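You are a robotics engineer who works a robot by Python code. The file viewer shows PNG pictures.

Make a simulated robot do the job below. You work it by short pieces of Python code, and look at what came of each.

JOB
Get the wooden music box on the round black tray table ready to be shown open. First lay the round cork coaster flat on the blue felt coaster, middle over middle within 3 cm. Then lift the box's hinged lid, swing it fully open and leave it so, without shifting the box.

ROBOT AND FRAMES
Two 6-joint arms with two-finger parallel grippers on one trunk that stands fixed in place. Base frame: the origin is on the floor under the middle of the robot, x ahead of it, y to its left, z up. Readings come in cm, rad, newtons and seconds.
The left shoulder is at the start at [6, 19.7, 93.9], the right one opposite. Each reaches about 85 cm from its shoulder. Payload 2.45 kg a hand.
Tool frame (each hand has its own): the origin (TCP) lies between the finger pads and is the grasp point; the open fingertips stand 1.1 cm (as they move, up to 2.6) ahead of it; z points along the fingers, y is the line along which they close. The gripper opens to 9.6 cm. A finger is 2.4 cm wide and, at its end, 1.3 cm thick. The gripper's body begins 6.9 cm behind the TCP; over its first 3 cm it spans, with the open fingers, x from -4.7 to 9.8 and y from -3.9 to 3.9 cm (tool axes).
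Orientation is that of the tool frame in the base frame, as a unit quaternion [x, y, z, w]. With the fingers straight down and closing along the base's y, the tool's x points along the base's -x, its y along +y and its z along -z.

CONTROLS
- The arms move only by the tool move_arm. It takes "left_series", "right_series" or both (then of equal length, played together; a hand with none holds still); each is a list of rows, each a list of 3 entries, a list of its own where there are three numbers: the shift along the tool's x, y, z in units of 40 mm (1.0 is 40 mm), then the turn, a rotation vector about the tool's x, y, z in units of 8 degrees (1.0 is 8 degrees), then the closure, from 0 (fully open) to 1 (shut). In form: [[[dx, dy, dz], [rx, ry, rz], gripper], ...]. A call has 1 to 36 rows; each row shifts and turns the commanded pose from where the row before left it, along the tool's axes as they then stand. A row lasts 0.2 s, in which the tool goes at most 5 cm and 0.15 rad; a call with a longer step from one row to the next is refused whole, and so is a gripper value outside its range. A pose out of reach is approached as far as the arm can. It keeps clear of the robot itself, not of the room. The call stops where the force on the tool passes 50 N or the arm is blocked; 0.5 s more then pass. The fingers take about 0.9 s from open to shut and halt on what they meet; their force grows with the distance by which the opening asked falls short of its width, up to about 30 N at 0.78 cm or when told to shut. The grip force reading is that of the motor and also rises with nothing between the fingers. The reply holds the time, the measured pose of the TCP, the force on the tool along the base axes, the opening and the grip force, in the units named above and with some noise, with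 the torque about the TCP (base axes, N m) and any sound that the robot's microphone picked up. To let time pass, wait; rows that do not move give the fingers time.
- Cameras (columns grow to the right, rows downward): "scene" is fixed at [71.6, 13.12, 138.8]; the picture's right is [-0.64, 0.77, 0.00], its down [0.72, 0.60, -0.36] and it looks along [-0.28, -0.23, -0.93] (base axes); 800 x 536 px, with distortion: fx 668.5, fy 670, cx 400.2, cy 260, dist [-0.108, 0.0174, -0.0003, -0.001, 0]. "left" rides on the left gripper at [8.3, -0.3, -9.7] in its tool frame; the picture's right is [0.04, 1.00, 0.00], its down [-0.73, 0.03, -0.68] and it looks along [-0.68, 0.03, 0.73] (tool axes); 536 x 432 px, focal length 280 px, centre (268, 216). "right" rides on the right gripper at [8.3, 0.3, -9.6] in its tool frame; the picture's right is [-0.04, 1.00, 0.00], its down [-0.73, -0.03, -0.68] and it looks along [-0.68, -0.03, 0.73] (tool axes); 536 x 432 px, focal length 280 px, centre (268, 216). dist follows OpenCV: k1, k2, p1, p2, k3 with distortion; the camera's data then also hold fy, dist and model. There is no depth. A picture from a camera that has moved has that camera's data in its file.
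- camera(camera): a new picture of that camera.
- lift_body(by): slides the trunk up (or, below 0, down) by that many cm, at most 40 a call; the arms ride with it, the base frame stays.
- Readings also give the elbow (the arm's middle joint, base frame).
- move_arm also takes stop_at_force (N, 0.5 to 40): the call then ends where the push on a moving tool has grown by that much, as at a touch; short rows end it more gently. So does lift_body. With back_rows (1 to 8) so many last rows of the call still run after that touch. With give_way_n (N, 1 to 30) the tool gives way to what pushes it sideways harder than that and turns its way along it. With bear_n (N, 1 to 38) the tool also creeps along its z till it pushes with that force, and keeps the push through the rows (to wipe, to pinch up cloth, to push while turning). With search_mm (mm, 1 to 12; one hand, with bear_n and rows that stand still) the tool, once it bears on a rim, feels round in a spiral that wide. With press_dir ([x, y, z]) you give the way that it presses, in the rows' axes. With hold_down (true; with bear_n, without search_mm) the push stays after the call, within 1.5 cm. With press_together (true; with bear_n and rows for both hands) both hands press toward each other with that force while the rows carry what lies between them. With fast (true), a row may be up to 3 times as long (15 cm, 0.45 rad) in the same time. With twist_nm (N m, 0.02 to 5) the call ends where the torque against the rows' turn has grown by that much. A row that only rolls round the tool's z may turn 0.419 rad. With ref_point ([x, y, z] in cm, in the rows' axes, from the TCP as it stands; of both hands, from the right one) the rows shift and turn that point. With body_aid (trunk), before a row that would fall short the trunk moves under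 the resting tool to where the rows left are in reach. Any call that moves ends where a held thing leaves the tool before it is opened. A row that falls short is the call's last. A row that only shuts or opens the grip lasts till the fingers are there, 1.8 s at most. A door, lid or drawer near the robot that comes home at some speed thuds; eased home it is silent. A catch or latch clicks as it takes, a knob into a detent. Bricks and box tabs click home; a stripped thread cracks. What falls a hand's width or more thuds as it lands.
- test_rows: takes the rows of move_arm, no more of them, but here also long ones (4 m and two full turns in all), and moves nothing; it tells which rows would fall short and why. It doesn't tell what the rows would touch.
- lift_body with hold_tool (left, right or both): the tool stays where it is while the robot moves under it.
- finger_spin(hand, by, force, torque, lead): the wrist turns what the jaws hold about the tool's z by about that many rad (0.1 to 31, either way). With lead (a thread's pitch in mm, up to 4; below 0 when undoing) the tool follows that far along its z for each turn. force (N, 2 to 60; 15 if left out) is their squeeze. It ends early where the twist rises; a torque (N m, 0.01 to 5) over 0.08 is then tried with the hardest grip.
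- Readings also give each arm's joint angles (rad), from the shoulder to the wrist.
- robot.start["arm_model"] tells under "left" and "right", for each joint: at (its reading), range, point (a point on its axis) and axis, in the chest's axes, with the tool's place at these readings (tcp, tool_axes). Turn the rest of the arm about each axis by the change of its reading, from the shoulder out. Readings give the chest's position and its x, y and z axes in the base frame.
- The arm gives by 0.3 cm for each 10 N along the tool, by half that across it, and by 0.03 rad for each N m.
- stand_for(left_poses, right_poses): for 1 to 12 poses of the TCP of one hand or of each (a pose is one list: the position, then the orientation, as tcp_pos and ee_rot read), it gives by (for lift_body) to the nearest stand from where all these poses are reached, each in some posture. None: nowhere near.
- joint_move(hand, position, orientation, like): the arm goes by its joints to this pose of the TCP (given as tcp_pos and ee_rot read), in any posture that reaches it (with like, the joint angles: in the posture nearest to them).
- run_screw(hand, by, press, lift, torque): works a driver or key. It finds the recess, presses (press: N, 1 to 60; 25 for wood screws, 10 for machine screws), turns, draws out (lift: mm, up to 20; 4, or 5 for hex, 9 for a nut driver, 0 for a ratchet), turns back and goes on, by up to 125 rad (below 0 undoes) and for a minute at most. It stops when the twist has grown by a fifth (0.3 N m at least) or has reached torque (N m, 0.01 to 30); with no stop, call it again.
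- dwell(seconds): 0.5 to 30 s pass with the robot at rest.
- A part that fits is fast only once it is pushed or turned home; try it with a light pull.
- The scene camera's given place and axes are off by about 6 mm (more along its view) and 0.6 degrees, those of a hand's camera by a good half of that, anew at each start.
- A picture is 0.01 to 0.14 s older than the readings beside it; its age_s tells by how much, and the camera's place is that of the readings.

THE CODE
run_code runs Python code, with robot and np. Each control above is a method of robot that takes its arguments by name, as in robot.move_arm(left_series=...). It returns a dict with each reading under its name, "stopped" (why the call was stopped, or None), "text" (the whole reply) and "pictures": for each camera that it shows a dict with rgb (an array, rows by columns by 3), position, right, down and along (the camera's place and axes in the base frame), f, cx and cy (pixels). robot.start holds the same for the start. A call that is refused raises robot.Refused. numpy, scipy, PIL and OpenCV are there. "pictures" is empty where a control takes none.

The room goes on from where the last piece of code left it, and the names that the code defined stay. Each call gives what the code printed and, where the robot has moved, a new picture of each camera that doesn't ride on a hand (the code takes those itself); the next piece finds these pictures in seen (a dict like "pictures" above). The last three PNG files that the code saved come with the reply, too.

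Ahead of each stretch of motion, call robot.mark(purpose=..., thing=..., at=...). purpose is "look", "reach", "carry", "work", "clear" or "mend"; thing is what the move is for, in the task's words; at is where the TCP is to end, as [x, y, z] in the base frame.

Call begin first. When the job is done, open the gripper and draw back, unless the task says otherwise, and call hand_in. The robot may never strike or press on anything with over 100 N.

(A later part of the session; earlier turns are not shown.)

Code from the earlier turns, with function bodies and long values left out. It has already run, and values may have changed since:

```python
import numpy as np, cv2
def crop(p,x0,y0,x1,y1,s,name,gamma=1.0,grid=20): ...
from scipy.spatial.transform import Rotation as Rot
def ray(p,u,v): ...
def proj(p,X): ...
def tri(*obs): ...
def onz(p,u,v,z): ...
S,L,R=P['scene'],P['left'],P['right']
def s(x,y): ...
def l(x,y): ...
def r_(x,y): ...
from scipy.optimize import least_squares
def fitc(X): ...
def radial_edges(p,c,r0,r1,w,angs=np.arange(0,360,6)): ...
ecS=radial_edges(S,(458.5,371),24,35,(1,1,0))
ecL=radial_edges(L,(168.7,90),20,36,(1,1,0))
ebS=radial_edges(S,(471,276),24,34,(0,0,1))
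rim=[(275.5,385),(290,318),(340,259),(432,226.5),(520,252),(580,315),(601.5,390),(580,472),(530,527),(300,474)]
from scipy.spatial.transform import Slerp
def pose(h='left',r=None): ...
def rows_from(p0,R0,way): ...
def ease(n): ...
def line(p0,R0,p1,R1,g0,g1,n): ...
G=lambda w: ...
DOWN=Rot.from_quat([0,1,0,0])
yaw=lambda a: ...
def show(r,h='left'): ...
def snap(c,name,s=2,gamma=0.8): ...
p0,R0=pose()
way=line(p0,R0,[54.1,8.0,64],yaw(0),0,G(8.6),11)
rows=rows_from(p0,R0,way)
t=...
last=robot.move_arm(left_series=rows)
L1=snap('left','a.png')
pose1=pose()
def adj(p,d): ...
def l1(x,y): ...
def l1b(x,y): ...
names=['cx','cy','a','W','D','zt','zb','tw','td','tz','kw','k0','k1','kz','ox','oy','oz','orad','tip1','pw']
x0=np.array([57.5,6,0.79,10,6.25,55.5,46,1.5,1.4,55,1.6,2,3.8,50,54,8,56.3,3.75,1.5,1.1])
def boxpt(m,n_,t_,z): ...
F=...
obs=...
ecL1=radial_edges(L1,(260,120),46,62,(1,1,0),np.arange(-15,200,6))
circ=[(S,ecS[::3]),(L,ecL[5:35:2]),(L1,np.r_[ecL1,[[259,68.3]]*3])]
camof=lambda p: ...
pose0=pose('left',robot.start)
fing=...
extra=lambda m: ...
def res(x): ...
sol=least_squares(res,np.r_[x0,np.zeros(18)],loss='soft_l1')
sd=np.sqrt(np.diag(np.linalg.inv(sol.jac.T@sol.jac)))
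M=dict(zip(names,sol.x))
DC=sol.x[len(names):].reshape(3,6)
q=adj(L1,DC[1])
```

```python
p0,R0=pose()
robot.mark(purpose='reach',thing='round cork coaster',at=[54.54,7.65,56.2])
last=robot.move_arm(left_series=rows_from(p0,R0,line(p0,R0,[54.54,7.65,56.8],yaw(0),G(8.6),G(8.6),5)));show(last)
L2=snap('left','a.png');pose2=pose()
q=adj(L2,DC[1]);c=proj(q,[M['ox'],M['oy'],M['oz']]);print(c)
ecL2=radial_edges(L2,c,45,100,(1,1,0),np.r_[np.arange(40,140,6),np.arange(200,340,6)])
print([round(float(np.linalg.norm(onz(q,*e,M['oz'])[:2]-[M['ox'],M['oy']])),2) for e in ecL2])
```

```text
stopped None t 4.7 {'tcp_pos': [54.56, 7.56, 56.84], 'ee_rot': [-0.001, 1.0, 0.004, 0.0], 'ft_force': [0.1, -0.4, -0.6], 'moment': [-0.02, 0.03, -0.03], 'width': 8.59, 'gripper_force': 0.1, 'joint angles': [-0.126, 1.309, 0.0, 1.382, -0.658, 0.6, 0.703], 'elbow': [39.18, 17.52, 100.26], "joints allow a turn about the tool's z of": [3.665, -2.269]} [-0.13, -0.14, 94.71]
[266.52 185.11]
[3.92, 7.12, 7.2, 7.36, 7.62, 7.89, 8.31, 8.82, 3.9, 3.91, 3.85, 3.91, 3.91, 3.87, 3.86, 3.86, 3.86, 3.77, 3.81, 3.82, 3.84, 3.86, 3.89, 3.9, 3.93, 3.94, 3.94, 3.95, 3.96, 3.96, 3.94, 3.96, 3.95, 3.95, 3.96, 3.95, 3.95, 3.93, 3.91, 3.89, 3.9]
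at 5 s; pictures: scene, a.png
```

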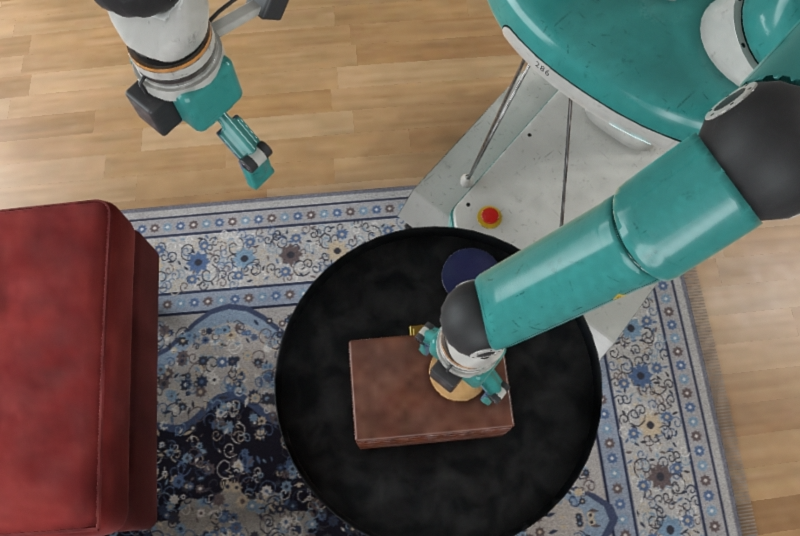

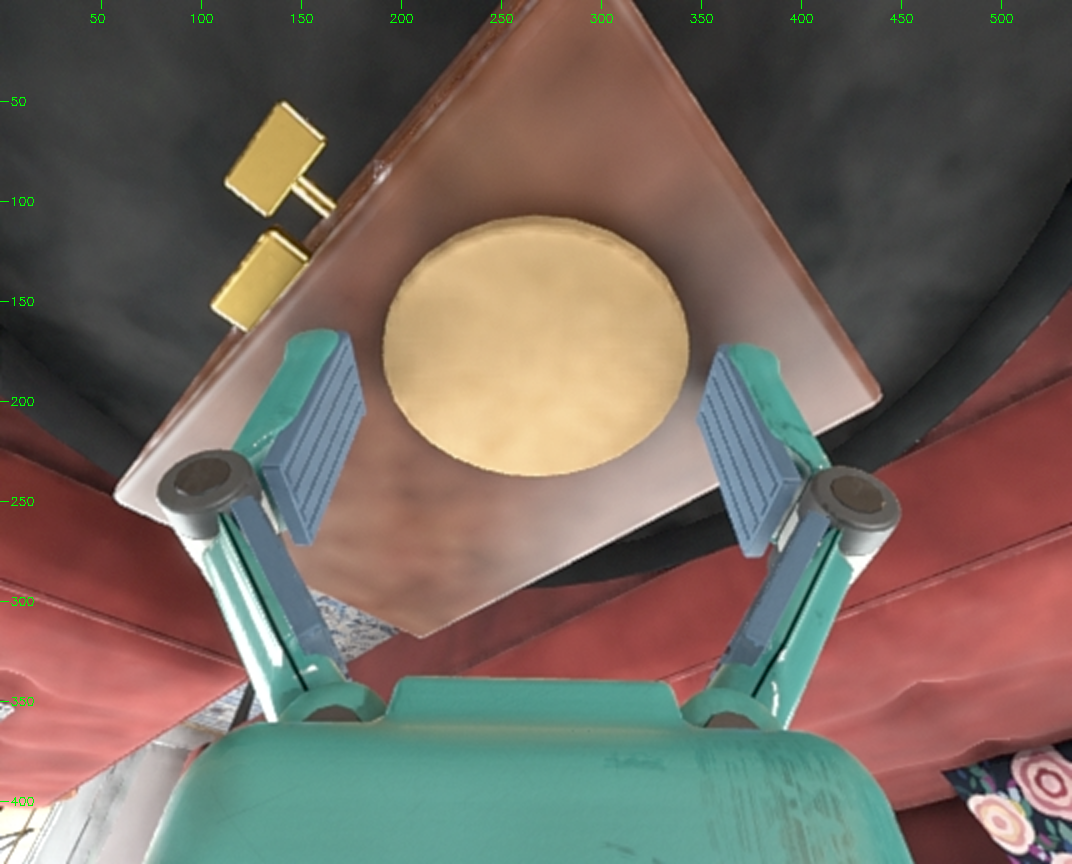

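```python
def l2(x,y):return (L2,x/2-.5,y/2-.5)
obs+=[('A',l2(113,497)),('C',l2(883,398)),('D',l2(422,639)),('t1',l2(209,307)),('t2',l2(271,227)),('t4',l2(246,331)),('k1',l2(223,183)),('k2',l2(282,100)),('k3',l2(327,141)),('k4',l2(268,218))]
e2=np.r_[radial_edges(L2,(267,173),58,84,(1,0,-1),np.arange(-10,191,8)),[[268,110.8]]*3]
circ.append((L2,e2))
def solve():
    global sol,M,DC
    sol=least_squares(res,sol.x,loss='soft_l1');M=dict(zip(names,sol.x));DC=sol.x[len(names):].reshape(3,6)
    print({k:round(float(v),3) for k,v in M.items()});print(DC*[1,1,1,57,57,57]);print(res(sol.x)[:2*len(obs)].reshape(-1,2).T)
solve()
print(fitc([onz(adj(L2,DC[1]),*e,M['oz']) for e in e2]))
crop(L2,90,30,230,190,8,'a.png',0.8,10)
```

```text
{'cx': 57.845, 'cy': 5.733, 'a': 0.783, 'W': 9.872, 'D': 6.414, 'zt': 54.446, 'zb': 43.866, 'tw': 1.497, 'td': 1.073, 'tz': 53.63, 'kw': 1.695, 'k0': 1.375, 'k1': 2.867, 'kz': 48.238, 'ox': 54.42, 'oy': 7.682, 'oz': 54.968, 'orad': 3.763, 'tip1': 1.647, 'pw': 1.188}
[[-0.08  0.18  0.11 -0.21 -0.33  0.1 ]
 [-0.   -0.26  0.13 -0.09 -0.26  0.23]
 [-0.04  0.06 -0.25  0.06  0.12  0.04]]
[[ 0.01 -0.24 -1.   -0.39 -0.19 -0.08 -0.12  0.    0.52 -1.11 -1.36  0.68
  -2.25 -1.1  -0.61  0.35  1.08  0.31 -0.12  0.22  1.93  0.76  0.28  1.17
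  -0.56 -1.05  0.58  0.94  0.5   0.32 -1.43 -0.57  0.41 -0.1  -0.75  1.62
   0.09 -0.88 -0.24 -0.26]
 [-0.04 -0.64  0.2  -0.46 -1.18  1.64 -0.17  1.92  0.35  1.35 -0.27 -1.53
   0.66 -0.08  0.86 -0.6  -0.56  0.17 -1.15 -0.09  0.07  0.21  0.12  0.86
   0.91  0.94 -0.54 -0.06  0.04 -0.07  0.3  -0.39 -0.65 -0.16  0.25  1.39
   0.25 -1.04 -0.27  0.31]]
(array([54.42,  7.7 ]), np.float64(3.771458562089342), np.float64(0.01869339572660162))
at 5 s; pictures: a.png
```

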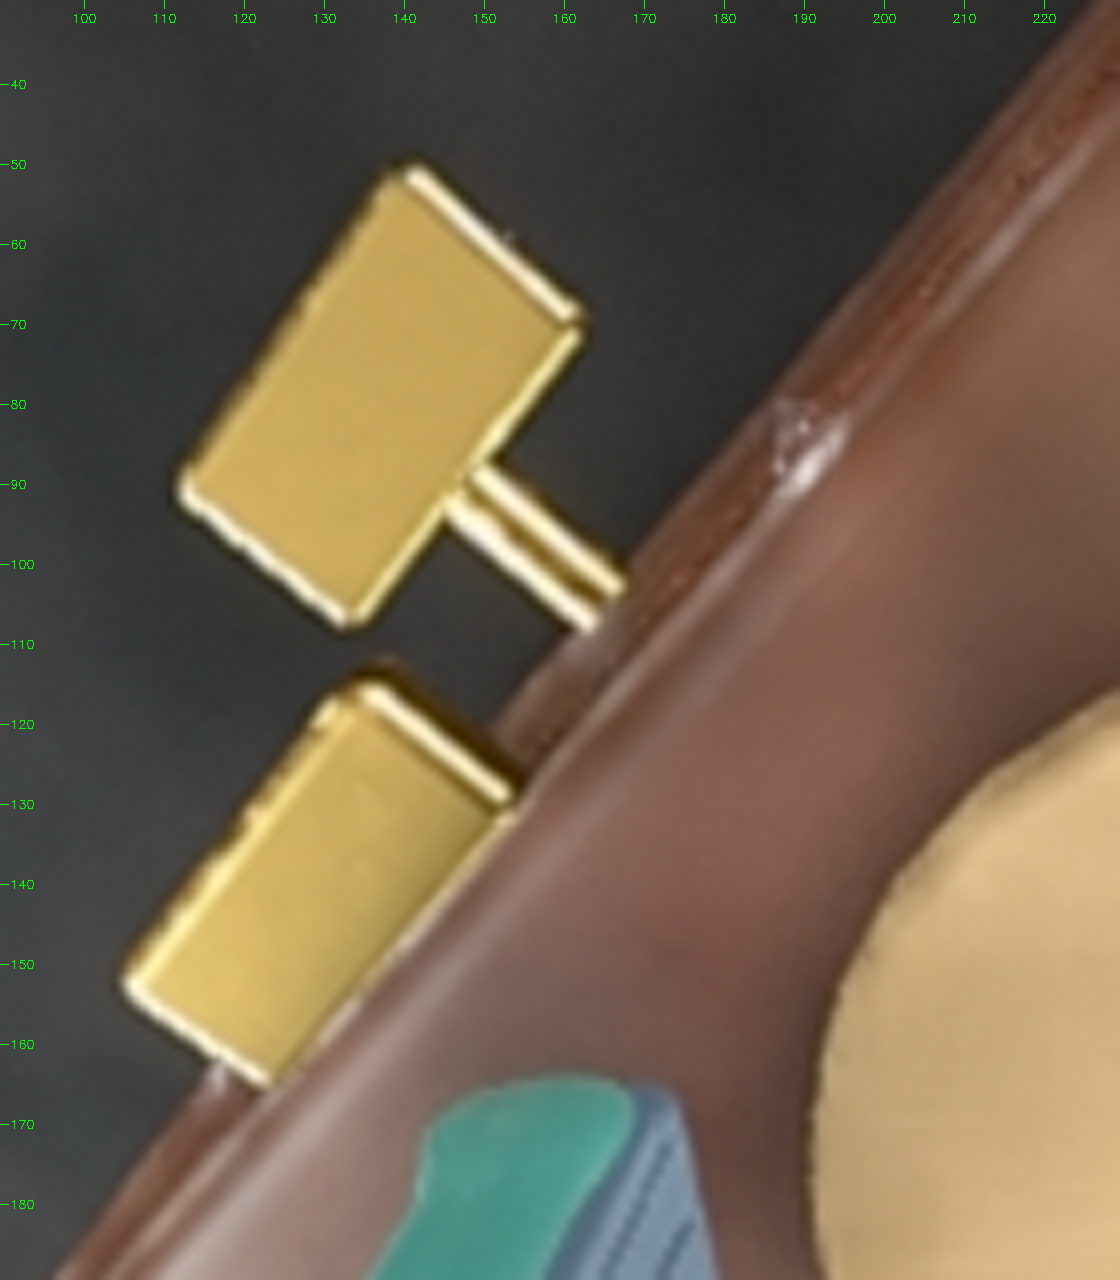

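```python
p0,R0=pose()
pg=np.array([54.45,7.66,56.38])
robot.mark(purpose='reach',thing='round cork coaster',at=list(pg))
last=robot.move_arm(left_series=rows_from(p0,R0,[(pg,R0,G(8.3)),(pg,R0,G(7.6)),(pg,R0,G(6.9)),(pg,R0,G(6.9))]));show(last)
L3=snap('left','a.png');pose3=pose()
```

```text
stopped None t 6.3 {'tcp_pos': [54.19, 7.71, 56.64], 'ee_rot': [-0.002, 1.0, 0.0, 0.001], 'ft_force': [0.5, -1.0, 5.4], 'mean force': [-0.19, -1.15, 5.06], 'moment': [0.02, 0.05, 0.0], 'width': 7.6, 'gripper_force': 17.1, 'joint angles': [-0.119, 1.306, 0.0, 1.396, -0.667, 0.585, 0.709], 'elbow': [39.03, 17.94, 100.62], "joints allow a turn about the tool's z of": [3.665, -2.269]} [-0.16, -0.14, 94.71]
at 6 s; pictures: scene, a.png
```

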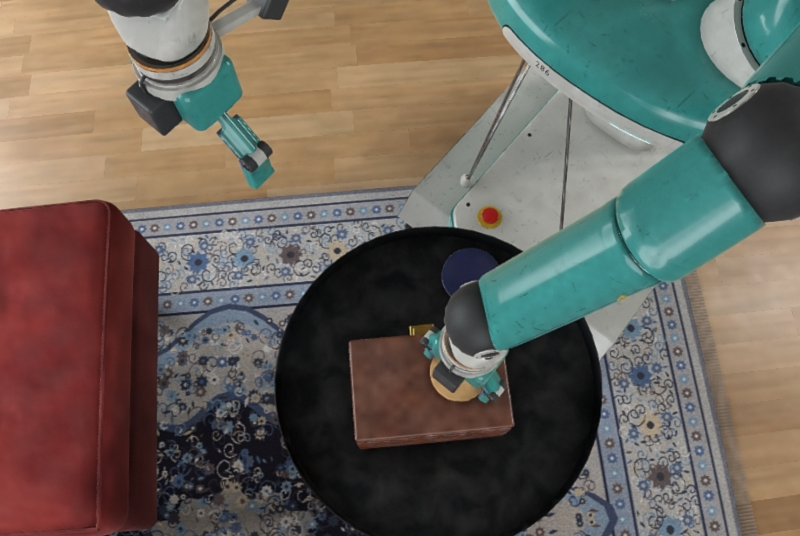

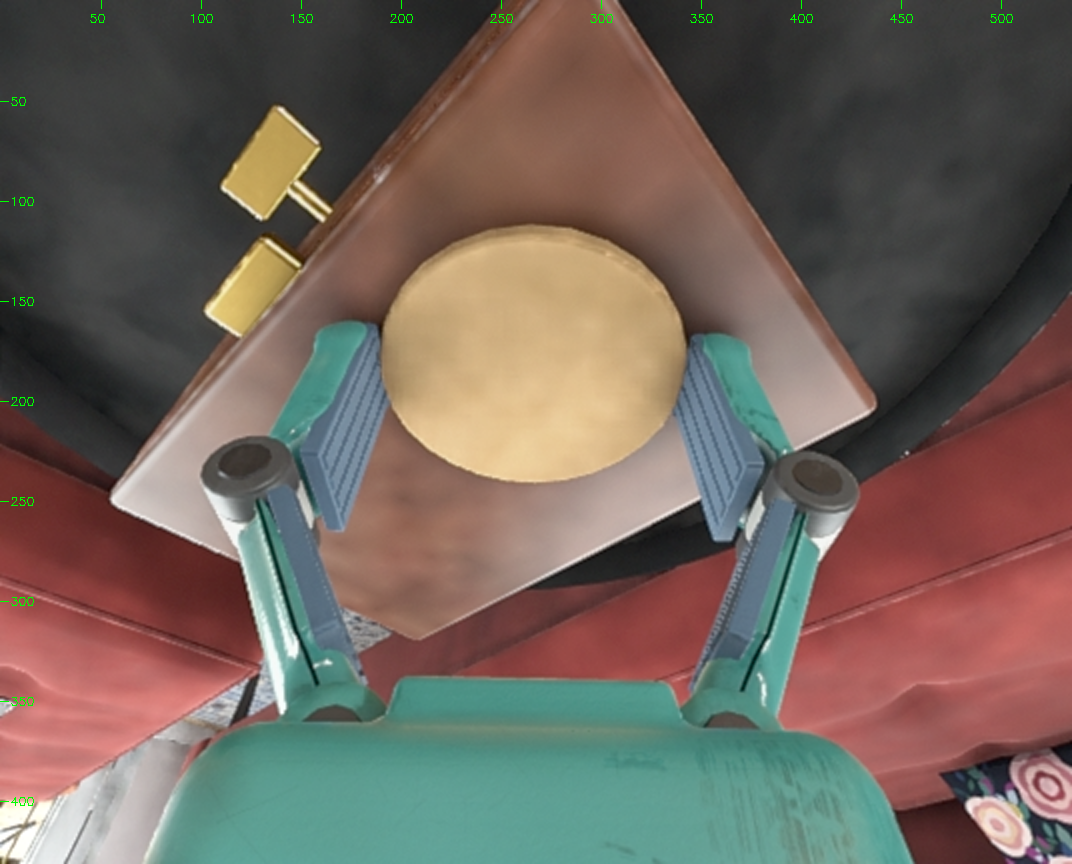

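```python
def bez(ctrl,R0,R1,g0,g1,n):
    ctrl=np.array(ctrl,float);T=np.linspace(0,1,400);from math import comb
    k=len(ctrl)-1;C=sum(comb(k,i)*((1-T)**(k-i)*T**i)[:,None]*ctrl[i] for i in range(k+1))
    s_=np.r_[0,np.cumsum(np.linalg.norm(np.diff(C,axis=0),axis=1))];s_/=s_[-1];sl=Slerp([0,1],Rot.concatenate([R0,R1]))
    return [(np.array([np.interp(t,s_,C[:,j]) for j in range(3)]),sl(min(t,1)),g0+(g1-g0)*min(t,1)) for t in ease(n)]
cb=fitc([onz(adj(S,DC[0]),*e,44.5) for e in ebS]);print(cb)
print(fitc([onz(adj(S,DC[0]),*e,46.3) for e in rim]))
p0,R0=pose();pb=np.r_[cb[0],55.]
way=bez([p0,p0+[0,0,6],pb+[2,1,7],pb],R0,yaw(20),G(6.9),G(6.9),12)
print(np.array([w[0] for w in way]))
robot.mark(purpose='carry',thing='round cork coaster',at=[pb[0],pb[1],46.6])
last=robot.move_arm(left_series=rows_from(p0,R0,way));show(last)
L4=snap('left','a.png');pose4=pose()
```

```text
(array([39.82, -0.36]), np.float64(4.544316202304973), np.float64(0.05775079144430442))
(array([55.33,  5.65]), np.float64(22.755521852114015), np.float64(0.12624717033462096))
[[54.15  7.68 57.24]
 [53.77  7.47 58.38]
 [52.72  6.87 59.58]
 [51.07  5.93 60.39]
 [49.07  4.79 60.72]
 [46.94  3.59 60.59]
 [44.87  2.42 60.04]
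 [43.01  1.38 59.12]
 [41.53  0.56 57.92]
 [40.54  0.01 56.64]
 [40.01 -0.26 55.57]
 [39.82 -0.36 55.  ]]
stopped None t 9.0 {'tcp_pos': [39.83, -0.43, 54.74], 'ee_rot': [-0.171, 0.985, 0.001, 0.001], 'ft_force': [0.0, -0.4, 0.5], 'moment': [0.04, 0.03, -0.02], 'width': 7.6, 'gripper_force': 17.6, 'joint angles': [-0.363, 1.318, 0.0, 1.845, -1.267, 0.344, 1.977], 'elbow': [37.08, 10.14, 102.49], "joints allow a turn about the tool's z of": [4.887, -1.047]} [-0.14, -0.13, 94.71]
at 9 s; pictures: scene, a.png
```

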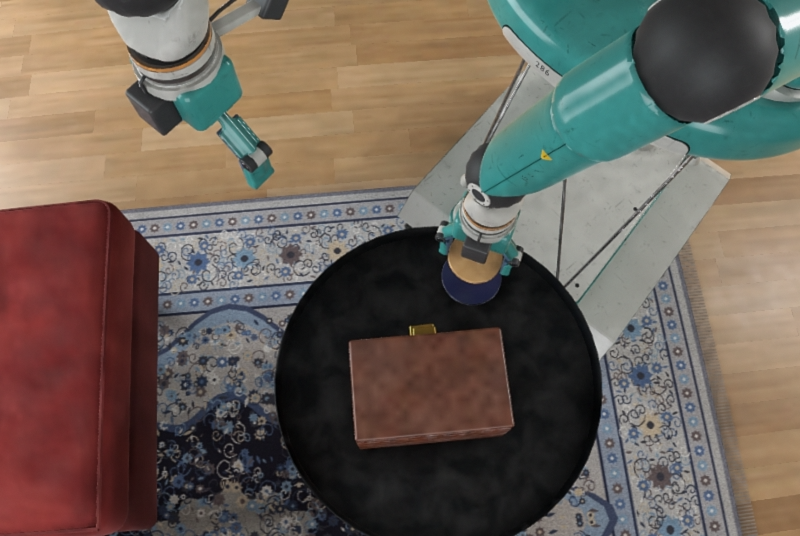

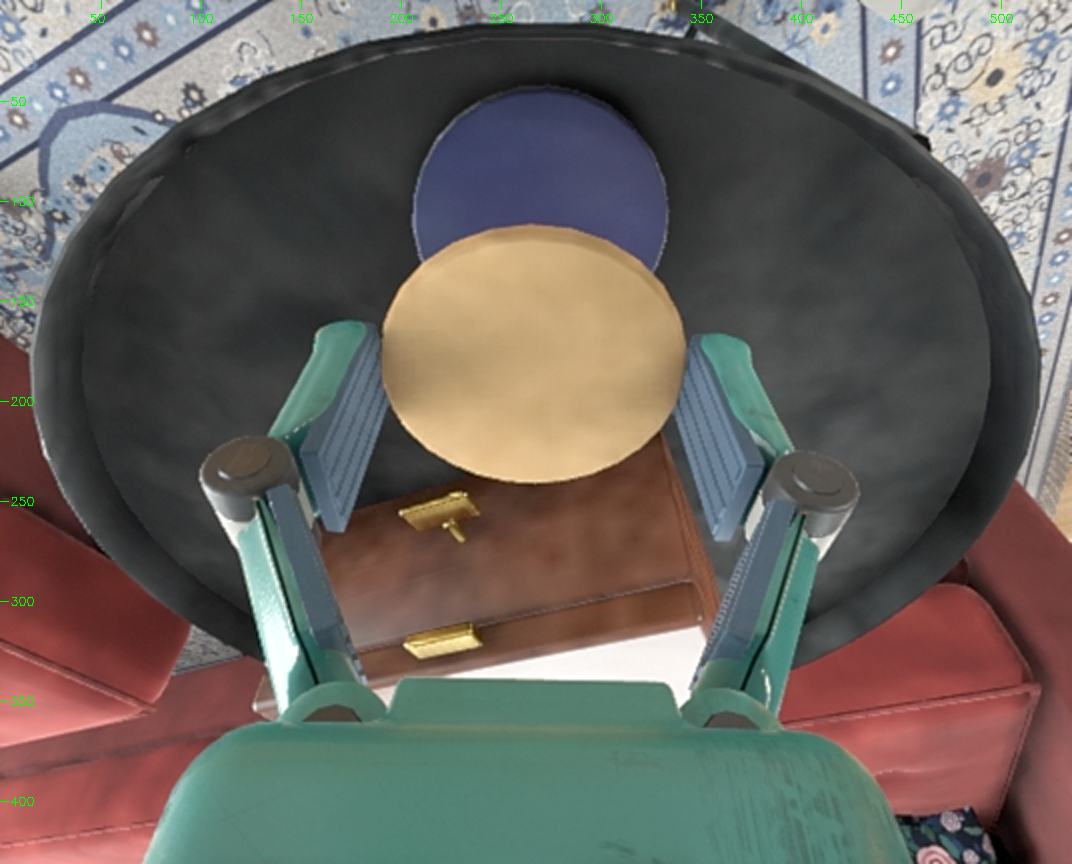

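```python
crop(L4,120,205,370,365,5,'a.png',0.7,10)
crop(L4,185,235,265,345,10,'b.png',0.7,10)
eb4=radial_edges(L4,(270,106),56,70,(0,0,1),np.arange(160,380,8))
for z in (43.5,44,44.5,45):print(z,fitc([onz(adj(L4,DC[1]),*e,z) for e in eb4]),fitc([onz(adj(S,DC[0]),*e,z) for e in ebS]))
for k in F:print(k,proj(adj(L4,DC[1]),F[k](M)))
```

```text
43.5 (array([40.22, -0.23]), np.float64(4.737563406100908), np.float64(0.055410172144330784)) (array([39.48, -0.5 ]), np.float64(4.592589737581739), np.float64(0.05836426875177461))
44 (array([40.02, -0.32]), np.float64(4.6218152675085795), np.float64(0.054056390941843974)) (array([39.65, -0.43]), np.float64(4.568452969943316), np.float64(0.05805753009804438))
44.5 (array([39.82, -0.4 ]), np.float64(4.506067128916662), np.float64(0.05270260973935261)) (array([39.82, -0.36]), np.float64(4.544316202304973), np.float64(0.05775079144430442))
45 (array([39.62, -0.48]), np.float64(4.390318990324352), np.float64(0.051348828536864725)) (array([39.99, -0.29]), np.float64(4.52017943466662), np.float64(0.05744405279057787))
A [125.1  354.69]
B [352.   309.55]
C [379.68 371.15]
D [204.4  394.97]
Ab [159.11 259.72]
Bb [328.15 208.43]
Cb [355.29 279.94]
Db [216.53 311.4 ]
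t1 [202.16 323.59]
t2 [236.08 316.24]
t3 [242.52 322.42]
t4 [209.37 329.33]
k1 [199.77 256.7 ]
k2 [233.64 246.78]
k3 [241.59 256.94]
k4 [208.66 266.14]
at 9 s; pictures: a.png, b.png
```

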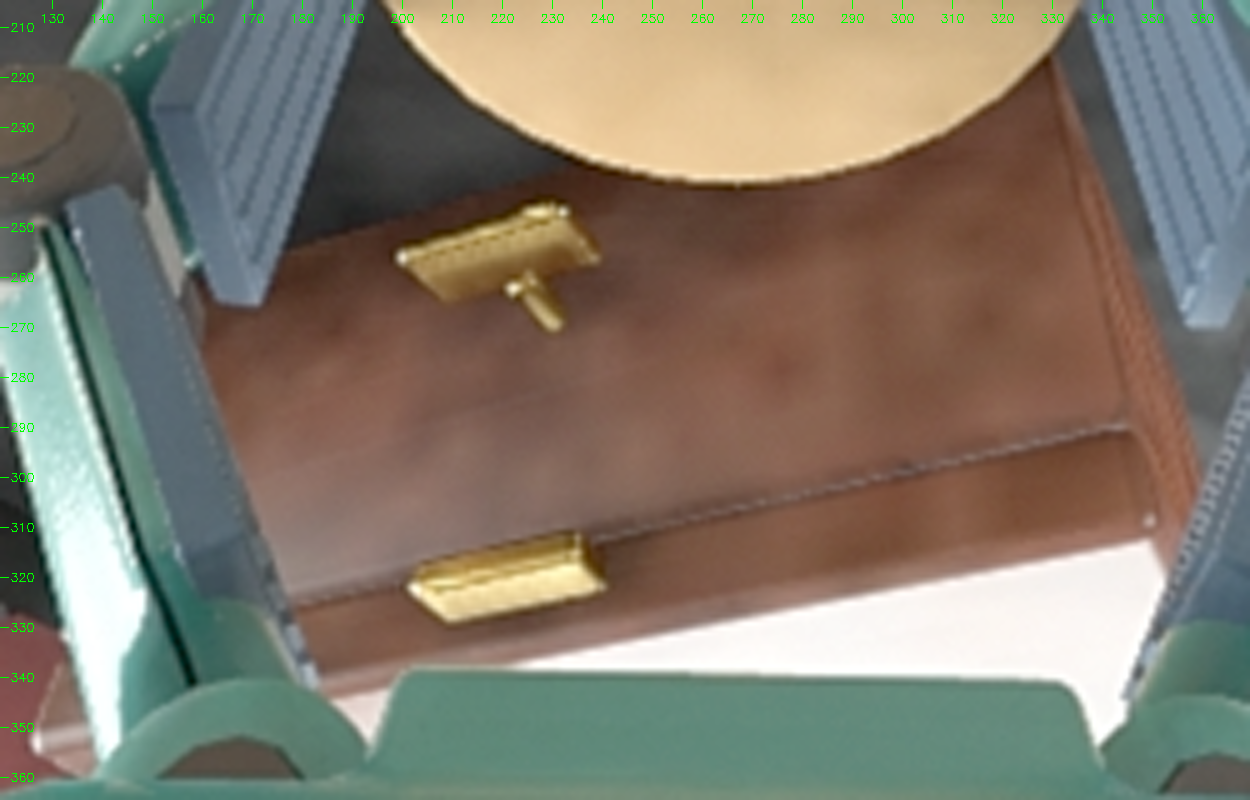

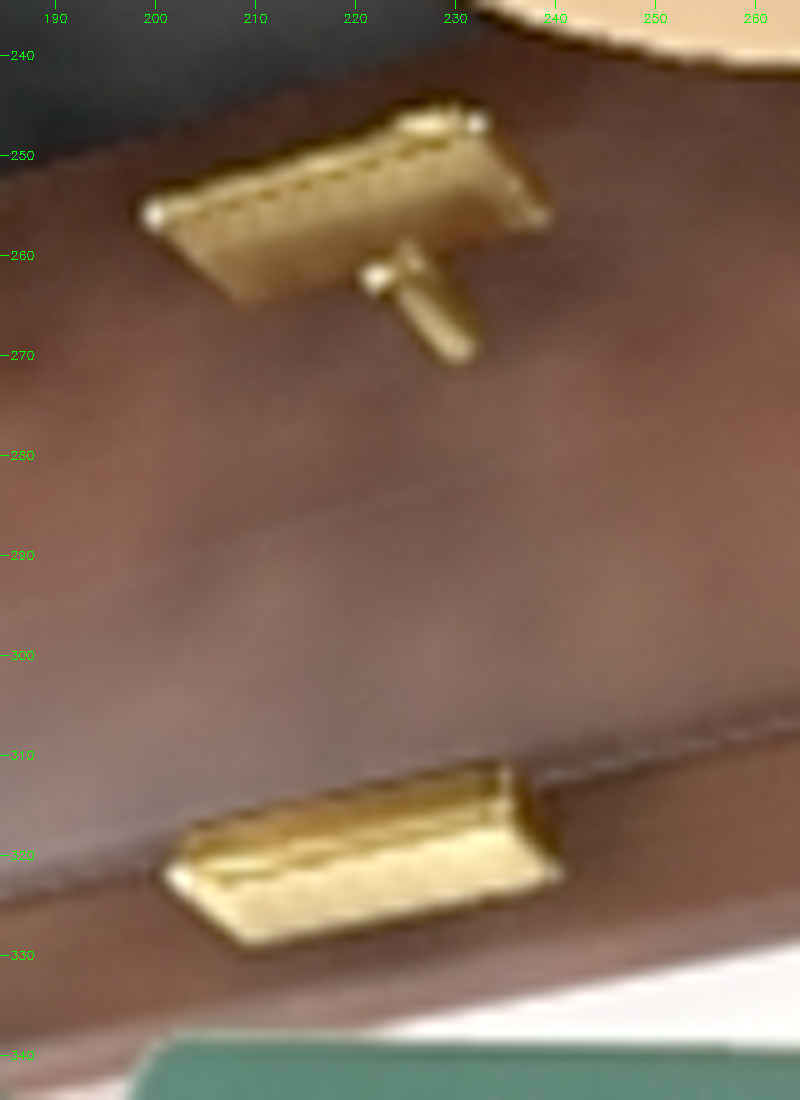

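```python
p0,R0=pose()
robot.mark(purpose='carry',thing='round cork coaster',at=[39.65,-0.45,46.5])
last=robot.move_arm(left_series=rows_from(p0,R0,line(p0,R0,[39.65,-0.45,47.5],yaw(20),G(6.9),G(6.9),5)));show(last)
last=robot.move_arm(left_series=[[[0,0,0.05],[0,0,0],G(6.9)]]*8,stop_at_force=2.5);show(last)
L5=snap('left','a.png');pose5=pose()
```

```text
stopped None t 10.5 {'tcp_pos': [39.68, -0.35, 47.44], 'ee_rot': [-0.175, 0.985, 0.001, 0.0], 'ft_force': [0.6, 0.3, -0.1], 'moment': [-0.01, 0.02, 0.0], 'width': 7.6, 'gripper_force': 18.1, 'joint angles': [-0.297, 1.517, 0.0, 1.691, -1.456, 0.339, 2.115], 'elbow': [38.35, 10.15, 95.53], "joints allow a turn about the tool's z of": [5.061, -0.873]} [-0.15, -0.14, 94.71]
stopped stopped in row 5 (left hand): the force on the tool changed by as much as was asked; the commanded pose now lies on the row's line, as far along as the tool got t 12.0 {'tcp_pos': [39.68, -0.4, 46.89], 'ee_rot': [-0.175, 0.985, 0.001, 0.0], 'ft_force': [-1.0, -1.0, -0.4], 'moment': [0.03, -0.01, -0.02], 'width': 7.6, 'gripper_force': 18.4, 'joint angles': [-0.29, 1.531, 0.0, 1.674, -1.456, 0.339, 2.107], 'elbow': [38.41, 9.91, 95.14], "joints allow a turn about the tool's z of": [5.061, -0.873]} [-0.16, -0.14, 94.71]
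at 12 s; pictures: scene, a.png
```

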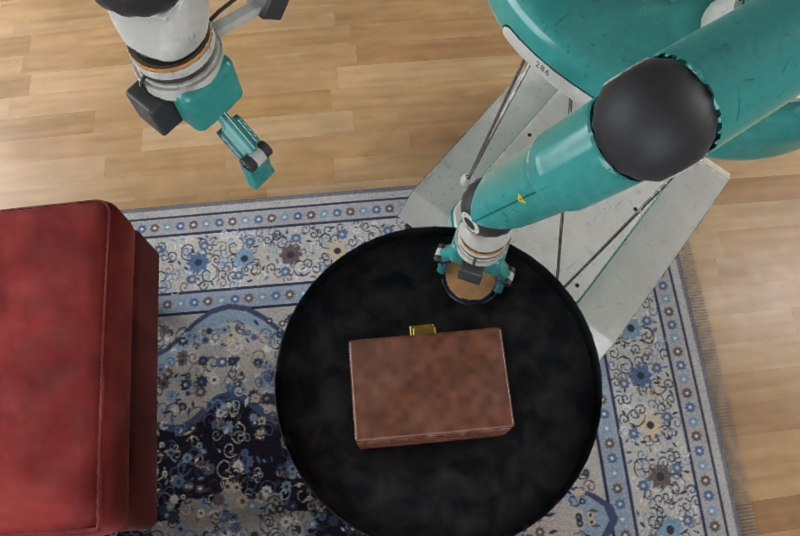

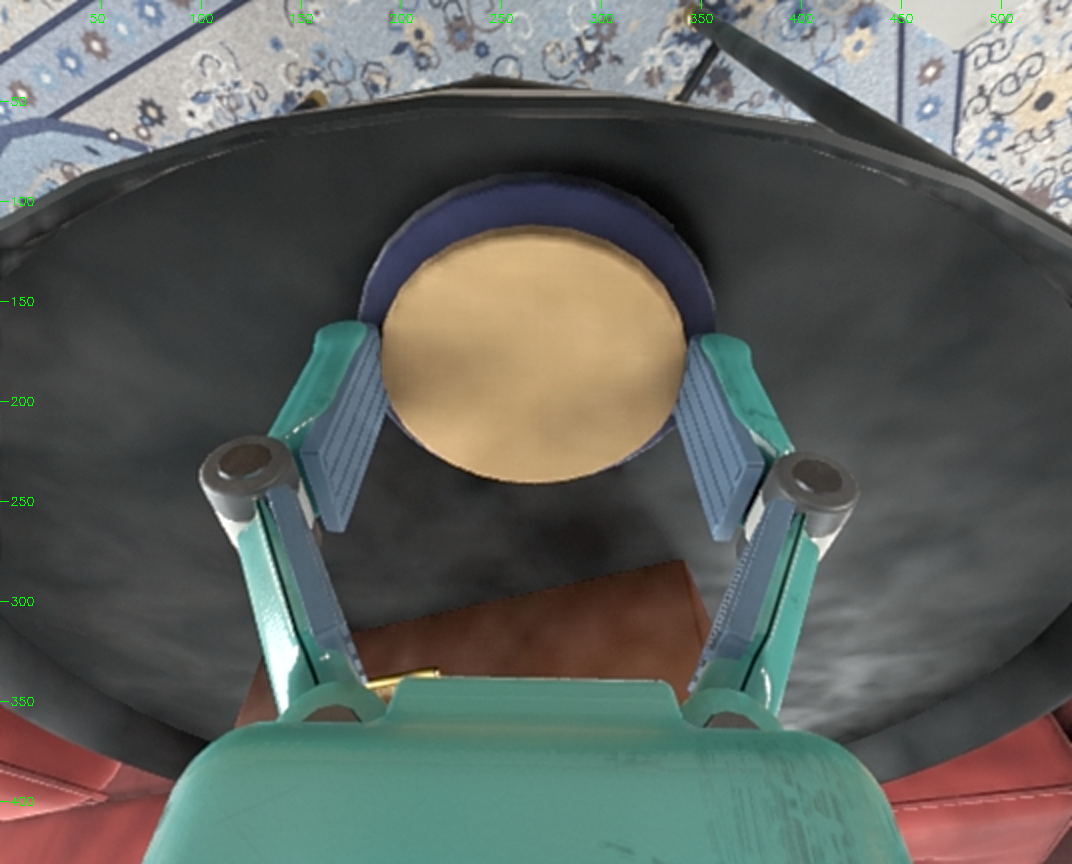

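```python
q=adj(L5,DC[1])
eb5=radial_edges(L5,(268,165),70,95,(0,0,1),np.arange(185,360,6))
for z in (44.2,44.5,44.8):print(z,fitc([onz(q,*e,z) for e in np.r_[eb5,[[329,221.5],[195,210]]]]))
e5=radial_edges(L5,(267,177),58,84,(1,0,-1),np.arange(-10,191,8))
for z in (45.1,45.3,45.5):print('cork',z,fitc([onz(q,*e,z) for e in e5]))
nn=np.array([np.cos(M['a']),np.sin(M['a']),0]);tt=np.array([-nn[1],nn[0],0]);C0=np.array([M['cx'],M['cy'],0])
def onn(p,u,v,n_):
    o,d=ray(p,u,v);X=o+d*(n_-(o-C0)@nn)/(d@nn);return np.array([(X-C0)@nn,(X-C0)@tt,X[2]])
q4=adj(L4,DC[1])
print('seam',onn(q4,120+1130/5-.5,205+424/5-.5,-6.41),onn(q4,120+700/5-.5,205+515/5-.5,-6.41))
print('top',onn(q4,120+1148/5-.5,205+540/5-.5,-6.1))
print('tab',onn(q4,219.5,235+795/10-.5,-7.55),onn(q4,219.5,235+858/10-.5,-7.55),onn(q4,224.5,235+915/10-.5,-6.41))
print('bottom corner',onn(q,342,279.5,-6.41))
AM=robot.start['arm_model'];CH=np.array(last['chest position'])
def fk(h,qj):
    a=AM[h];Rm=np.eye(3);t=np.zeros(3);pts=[]
    for i in range(7):
        p=np.array(a['point'][i]);pts.append(Rm@p+t+CH);ax=np.array(a['axis'][i])
        if i==2:continue
        Ri=Rot.from_rotvec(ax/np.linalg.norm(ax)*(qj[i]-a['at'][i])).as_matrix();t=Rm@(p-Ri@p)+t;Rm=Rm@Ri
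    return Rm@np.array(a['tcp'])+t+CH,Rot.from_matrix(Rm@np.array(a['tool_axes']).T),np.array(pts)
def ik(h,p,Rr,q0):
    idx=[0,1,3,4,5,6];rg=np.array(AM[h]['range'])[idx]
    def f(x):
        qq=np.zeros(7);qq[idx]=x;a,b,_=fk(h,qq);return np.r_[a-b.apply([0,0,.6])-p,20*(b*Rr.inv()).as_rotvec()]
    s_=least_squares(f,np.clip(np.array(q0)[idx],rg[:,0]+1e-3,rg[:,1]-1e-3),bounds=(rg[:,0],rg[:,1]));qq=np.zeros(7);qq[idx]=s_.x;return qq,np.linalg.norm(s_.fun)
print(fk('left',last['left_joint angles'])[0])
```

```text
44.2 (array([39.97, -0.3 ]), np.float64(4.5055708217548105), np.float64(0.24542843250741295))
44.5 (array([39.77, -0.38]), np.float64(4.394184438255536), np.float64(0.23936096922996628))
44.8 (array([39.57, -0.46]), np.float64(4.282798054756417), np.float64(0.23329350595254875))
cork 45.1 (array([40.1, -0.3]), np.float64(3.8003906253928093), np.float64(0.029146945710225216))
cork 45.3 (array([39.95, -0.36]), np.float64(3.732737785697952), np.float64(0.028628084929820434))
cork 45.5 (array([39.81, -0.41]), np.float64(3.665084946003088), np.float64(0.028109224149415867))
seam [-6.41  9.75 52.74] [-6.41  2.92 52.68]
top [-6.1   9.61 54.35]
tab [-7.55  0.03 53.17] [-7.55  0.11 53.7 ] [-6.41 -0.11 53.61]
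bottom corner [-6.41  9.92 44.3 ]
[39.74 -0.44 46.31]
at 12 s; pictures: none, as the robot has not moved
```

```python
Z=np.array([0,0,1.]);HN,HZ=6.41,52.75
tip=lambda w:2.6-5.5*(1-np.sqrt(1-((w/2-1.03)/5.5)**2))
def Rphi(phi):
    f=np.radians(phi);z=nn*np.cos(f)-Z*np.sin(f);return Rot.from_matrix(np.c_[tt,np.cross(z,tt),z])
def lid2w(th,r,h,t_=0):
    a=np.radians(th);return C0+nn*HN+Z*HZ+r*(-nn*np.cos(a)+Z*np.sin(a))+h*(nn*np.sin(a)+Z*np.cos(a))+tt*t_
def hand(th,phi,r,h,w):
    Rr=Rphi(phi);return (lid2w(th,r,h)+Rr.apply([0,w/2,-tip(w)]),Rr,G(w))
def tiph(d,r):
    k=np.tan(np.radians(d));h=0.4-(13.96-r)*k
    if r<12.82:h=min(h,-(12.82-r)*k,0)
    return h
def wneed(d,r,h):
    a=np.radians(d)
    if d>=0:return (1.7-h)/np.cos(a)
    return max((12.82-r)*-np.sin(a)+(1.7-h)*np.cos(a),(13.96-r)*-np.sin(a)+(.95-h)*np.cos(a))
ins=hand(0,33,13.07,tiph(33,13.07)-0.35,3.4)
pre=(ins[0]-ins[1].apply([0,0,2.5]),ins[1],ins[2])
p0,R0=pose()
up=p0+[0,0,3.0]
way=[(p0,R0,G(8.7)),(p0+[0,0,1],R0,G(8.7)),(up,R0,G(8.7))]+bez([up,up+[0,0,9],pre[0]+[-3,-2,3],pre[0]],R0,pre[1],G(8.7),pre[2],15)
qj=last['left_joint angles']
for w in way+[ins]:
    qj,e=ik('left',w[0],w[1],qj);print(w[0],qj,round(e,2))
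for th,phi in [(15,48),(30,58),(50,68),(70,76),(90,84),(105,90),(120,95)]:
    w=hand(th,phi,11.5,tiph(phi-th,11.5),3);qj,e=ik('left',w[0],w[1],qj);print(th,w[0],qj,round(e,2),round(wneed(phi-th,11.5,tiph(phi-th,11.5)),2))
rows=rows_from(p0,R0,way);print(max(np.linalg.norm(r[1]) for r in rows))
print(robot.test_rows(left_series=rows_from(p0,R0,way+[ins]+[hand(th,phi,11.5,0,3) for th,phi in [(15,48),(30,58),(50,68),(70,76),(90,84),(105,90),(120,95)]]))['text'])
```

```text
[39.68 -0.4  46.89] [-0.29  1.53  0.    1.68 -1.46  0.34  2.11] 0.0
[39.68 -0.4  47.89] [-0.3   1.5   0.    1.7  -1.45  0.34  2.11] 0.0
[39.68 -0.4  49.89] [-0.32  1.45  0.    1.75 -1.41  0.34  2.09] 0.0
[39.68 -0.4  50.24] [-0.33  1.44  0.    1.75 -1.39  0.36  2.06] 0.0
[39.72 -0.41 50.93] [-0.36  1.43  0.    1.76 -1.36  0.4   2.01] 0.0
[39.83 -0.45 51.88] [-0.4   1.42  0.    1.75 -1.32  0.46  1.95] 0.0
[40.08 -0.54 53.05] [-0.45  1.42  0.    1.75 -1.27  0.54  1.88] 0.0
[40.55 -0.69 54.33] [-0.5   1.41  0.    1.73 -1.24  0.62  1.79] 0.0
[41.32 -0.92 55.6 ] [-0.55  1.42  0.    1.7  -1.22  0.72  1.71] 0.0
[42.4  -1.21 56.7 ] [-0.59  1.43  0.    1.65 -1.21  0.82  1.62] 0.0
[43.75 -1.53 57.5 ] [-0.62  1.46  0.    1.6  -1.23  0.91  1.53] 0.0
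[45.24 -1.8  57.95] [-0.64  1.5   0.    1.54 -1.27  1.    1.44] 0.0
[46.72 -1.97 58.04] [-0.65  1.54  0.    1.47 -1.32  1.07  1.37] 0.0
[48.08 -2.   57.85] [-0.65  1.59  0.    1.42 -1.39  1.13  1.31] 0.0
[49.2  -1.89 57.47] [-0.64  1.63  0.    1.38 -1.46  1.18  1.26] 0.0
[50.03 -1.67 57.01] [-0.63  1.66  0.    1.35 -1.52  1.22  1.23] 0.0
[50.54 -1.45 56.62] [-0.62  1.69  0.    1.34 -1.57  1.24  1.21] 0.0
[50.78 -1.31 56.4 ] [-0.62  1.7   0.    1.33 -1.59  1.25  1.2 ] 0.0
[52.26  0.17 55.04] [-0.56  1.73  0.    1.29 -1.65  1.25  1.18] 0.0
15 [53.86  1.77 57.49] [-0.47  1.51  0.    1.45 -1.58  0.99  1.06] 0.0 3.45
30 [54.94  2.84 60.7 ] [-0.42  1.35  0.    1.51 -1.43  0.84  0.86] 0.0 2.95
50 [57.22  5.11 64.24] [-0.33  1.22  0.    1.47 -1.15  0.75  0.49] 0.0 2.24
70 [60.1   7.98 66.38] [-0.23  1.18  0.    1.33 -0.85  0.77  0.09] 0.0 1.85
90 [63.25 11.12 66.97] [-0.13  1.23  0.    1.08 -0.56  0.9  -0.3 ] 0.0 1.83
105 [65.56 13.41 66.44] [-0.06  1.35  0.    0.76 -0.4   1.09 -0.53] 0.0 1.98
120 [67.68 15.53 65.15] [-0.    1.59  0.    0.23 -0.29  1.36 -0.71] 0.81 2.1
1.001507050269233
left hand would fall short: row 8, 9, 10, 11, 12, 13, 14, 15, 16, 17, 18, 19, 20, 21, 26 (row 8: the arm would meet the robot's body; short by 0.7 cm and 0.052 rad; no clear posture reaches the last pose from here; it does with the tool turned by [0.367, -0.367, 0.0] rad about the base axes; with body_aid the robot looks for a place from which the rows are in reach)
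at 12 s; pictures: scene
```

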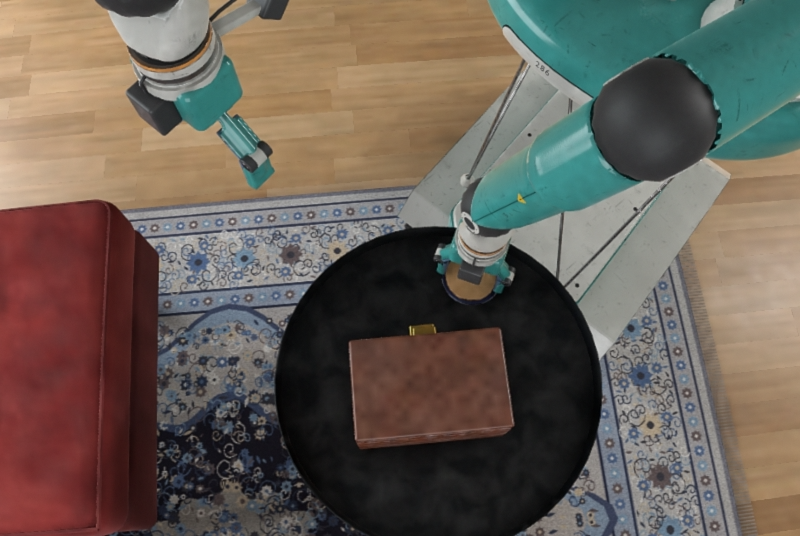

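```python
pr,Rr0=pose('right')
qj=last['right_joint angles']
wayR=bez([pr,pr+[-6,4,-8],pre[0]-pre[1].apply([0,0,10]),pre[0]],Rr0,pre[1],0,pre[2],15)
for w in wayR[2::3]+[ins]:
    qj,e=ik('right',w[0],w[1],qj);print(w[0],qj,round(e,2))
seq=[(15,46),(30,54),(50,60),(70,66),(90,70),(100,72),(110,72),(120,70)]
for th,phi in seq:
    w=hand(th,phi,11.8,tiph(phi-th,11.8),3);qj,e=ik('right',w[0],w[1],qj);print(th,w[0],qj,round(e,2),round(wneed(phi-th,11.8,tiph(phi-th,11.8)),2))
print(robot.test_rows(right_series=rows_from(pr,Rr0,[(np.array([62,0,75.]),Rphi(66),0)]+[hand(th,phi,11.8,0,3) for th,phi in seq[3:]]))['text'])
pp=lambda w:list(map(float,np.r_[w[0],w[1].as_quat()]))
print(robot.stand_for(left_poses=[pp(pre),pp(ins),pp(hand(110,88,11.8,0,3))])['text'])
print(robot.stand_for(right_poses=[pp(pre),pp(ins),pp(hand(110,72,11.8,0,3))])['text'])
```

```text
[ 56.02 -19.05  82.42] [-0.04  0.68  0.    1.52 -0.31  0.92  0.3 ] 0.0
[ 52.13 -14.96  75.27] [ 0.03  0.68  0.    1.88 -0.06  0.4   0.26] 0.0
[49.11 -9.48 66.65] [ 0.1   0.89  0.    2.11 -0.81 -0.31  1.13] 0.0
[48.99 -4.09 59.38] [ 0.12  1.23  0.    2.05 -0.58 -0.77  1.  ] 0.0
[50.78 -1.31 56.4 ] [ 0.11  1.39  0.    1.92 -0.58 -0.91  1.08] 0.0
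[52.26  0.17 55.04] [ 0.08  1.45  0.    1.82 -0.57 -0.88  1.12] 0.0
15 [53.64  1.55 57.83] [-0.08  1.31  0.    1.82 -0.34 -0.55  1.11] 0.0 3.03
30 [54.73  2.63 61.13] [-0.18  1.21  0.    1.77 -0.12 -0.29  1.02] 0.0 2.48
50 [56.92  4.81 64.66] [-0.28  1.17  0.    1.63  1.3  -0.07 -0.31] 0.0 1.91
70 [59.76  7.64 66.81] [-0.35  1.22  0.    1.36  2.69 -0.32 -1.64] 0.0 1.77
90 [62.76 10.63 67.49] [-0.4   1.36  0.    1.    2.82 -0.61 -1.75] 0.0 1.95
100 [64.29 12.15 67.29] [-0.41  1.49  0.    0.72  2.86 -0.79 -1.79] 0.0 1.98
110 [65.69 13.55 66.76] [-0.43  1.63  0.    0.45  2.86 -0.92 -1.81] 0.49 2.08
120 [66.94 14.79 65.91] [-0.43  1.7   0.    0.34  2.86 -0.9  -1.82] 1.12 2.27
right hand would fall short: row 5, 6 (row 5: the arm would meet the robot's body; short by 0.8 cm and 0.0 rad; no clear posture reaches the last pose from here; it does with the tool turned by [0.367, -0.367, 0.0] rad about the base axes; with body_aid the robot looks for a place from which the rows are in reach)
by: None
by: None
at 12 s; pictures: scene
```

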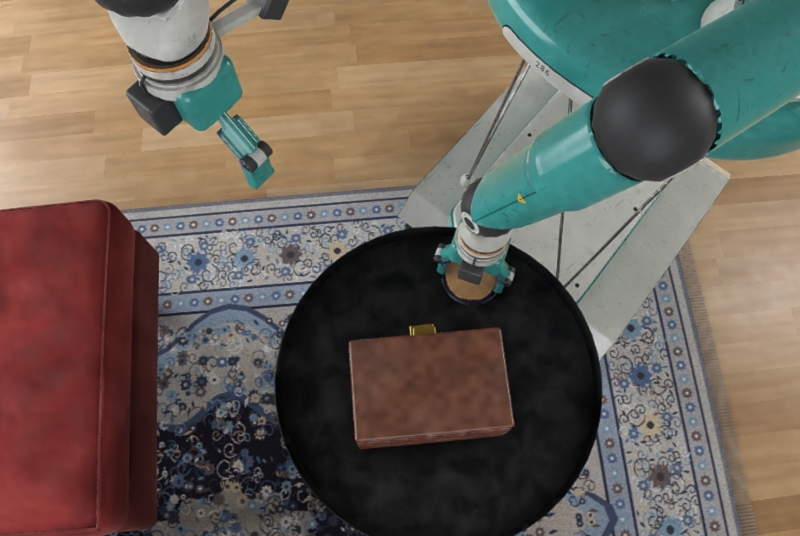

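```python
def hand(th,phi,r,h,w,psi=0,t_=None):
    Rb=Rphi(phi);Rr=Rb*Rot.from_euler('y',-psi,degrees=True);a=np.radians(psi)
    # (r,h): deepest point of the lower fingertip; tip middle at t_
    if t_ is None:t_=-0.5*np.sin(a)/0.5
    mid=lid2w(th,r,h,t_)-Rb.apply([0,0,1.2*abs(np.sin(a))])
    return (mid+Rr.apply([0,w/2,-tip(w)]),Rr,G(w))
for phi in (33,40):
  for psi in (15,20,25,30,35):
    w=hand(0,phi,13.07,tiph(phi,13.07)-0.35,3.6,psi);w2=(w[0]-Rphi(phi).apply([0,0,2]),w[1],w[2])
    qj,e=ik('left',w2[0],w2[1],[-0.56,1.73,0,1.29,-1.65,1.25,1.18])
    print(phi,psi,qj,robot.test_rows(left_series=rows_from(p0,R0,[(p0+[0,0,5],R0,0),w2,w]))['text'][:130])
```

```text
33 15 [-0.56  1.64  0.    1.6  -1.99  1.24  1.51] left hand would fall short: row 2, 3 (row 2: the arm would meet the robot's body; short by 8.7 cm and 1.169 rad; no clear posture 
33 20 [-0.54  1.63  0.    1.68 -2.12  1.27  1.59] left hand would fall short: row 2, 3 (row 2: the arm would meet the robot's body; short by 8.6 cm and 1.204 rad; the last pose is 
33 25 [-0.5   1.63  0.    1.74 -2.26  1.32  1.66] left hand would fall short: row 2, 3 (row 2: the arm would meet the robot's body; short by 8.5 cm and 1.222 rad; the last pose is 
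33 30 [-0.46  1.63  0.    1.79 -2.4   1.37  1.71] left hand would fall short: row 2, 3 (row 2: the arm would meet the robot's body; short by 8.4 cm and 1.257 rad; the last pose is 
33 35 [-0.41  1.63  0.    1.83 -2.54  1.43  1.74] left hand would fall short: row 2, 3 (row 2: the arm would meet the robot's body; short by 8.3 cm and 1.274 rad; another posture o
40 15 [-0.53  1.57  0.    1.66 -2.01  1.12  1.51] left hand would fall short: row 2, 3 (row 2: the arm would meet the robot's body; short by 8.2 cm and 0.995 rad; the last pose is 
40 20 [-0.5   1.56  0.    1.73 -2.16  1.15  1.61] left hand would fall short: row 2, 3 (row 2: the arm would meet the robot's body; short by 8.1 cm and 1.03 rad; the last pose is i
40 25 [-0.46  1.56  0.    1.79 -2.3   1.2   1.69] left hand would fall short: row 2, 3 (row 2: the arm would meet the robot's body; short by 8.0 cm and 1.047 rad; another posture o
40 30 [-0.42  1.56  0.    1.84 -2.45  1.26  1.75] left hand would fall short: row 2, 3 (row 2: the arm would meet the robot's body; short by 7.7 cm and 1.065 rad; another posture o
40 35 [-0.37  1.56  0.    1.88 -2.59  1.32  1.8 ] left hand would fall short: row 2, 3 (row 2: the arm would meet the robot's body; short by 7.5 cm and 1.065 rad; another posture o
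at 12 s; pictures: scene
```

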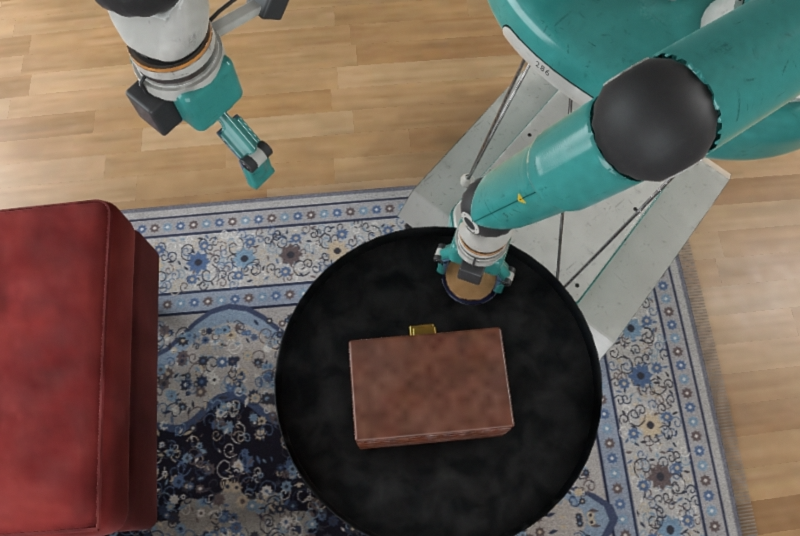

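```python
import re
def fkw(h,qq):
    a,b,_=fk(h,qq);return (a-b.apply([0,0,.6]),b,0)
ql=np.array(last['left_joint angles'])
for j2 in (0.5,0.8,1.0,1.2,1.4,1.6,1.8):
    qa=np.array([-0.2,j2,0,1.6,-1.45,0.8,1.8]);j1s=np.arange(-0.25,-0.9,-0.025)
    ws=[fkw('left',ql+(qa-ql)*t) for t in (.25,.5,.75,1)]+[fkw('left',np.r_[j1,qa[1:]]) for j1 in j1s]
    tx=robot.test_rows(left_series=rows_from(p0,R0,ws))['text'];m=re.search(r'\(row (\d+): ([^;]*)',tx)
    print(j2,(round(j1s[int(m.group(1))-5],3),m.group(1),m.group(2)) if m else tx)
```

```text
0.5 every row is in reach
0.8 (np.float64(-0.75), '25', "the arm would meet the robot's body")
1.0 (np.float64(-0.65), '21', "the arm would meet the robot's body")
1.2 (np.float64(-0.575), '18', "the arm would meet the robot's body")
1.4 (np.float64(-0.5), '15', "the arm would meet the robot's body")
1.6 (np.float64(-0.425), '12', "the arm would meet the robot's body")
1.8 (np.float64(-0.35), '9', "the arm would meet the robot's body")
at 12 s; pictures: scene
```

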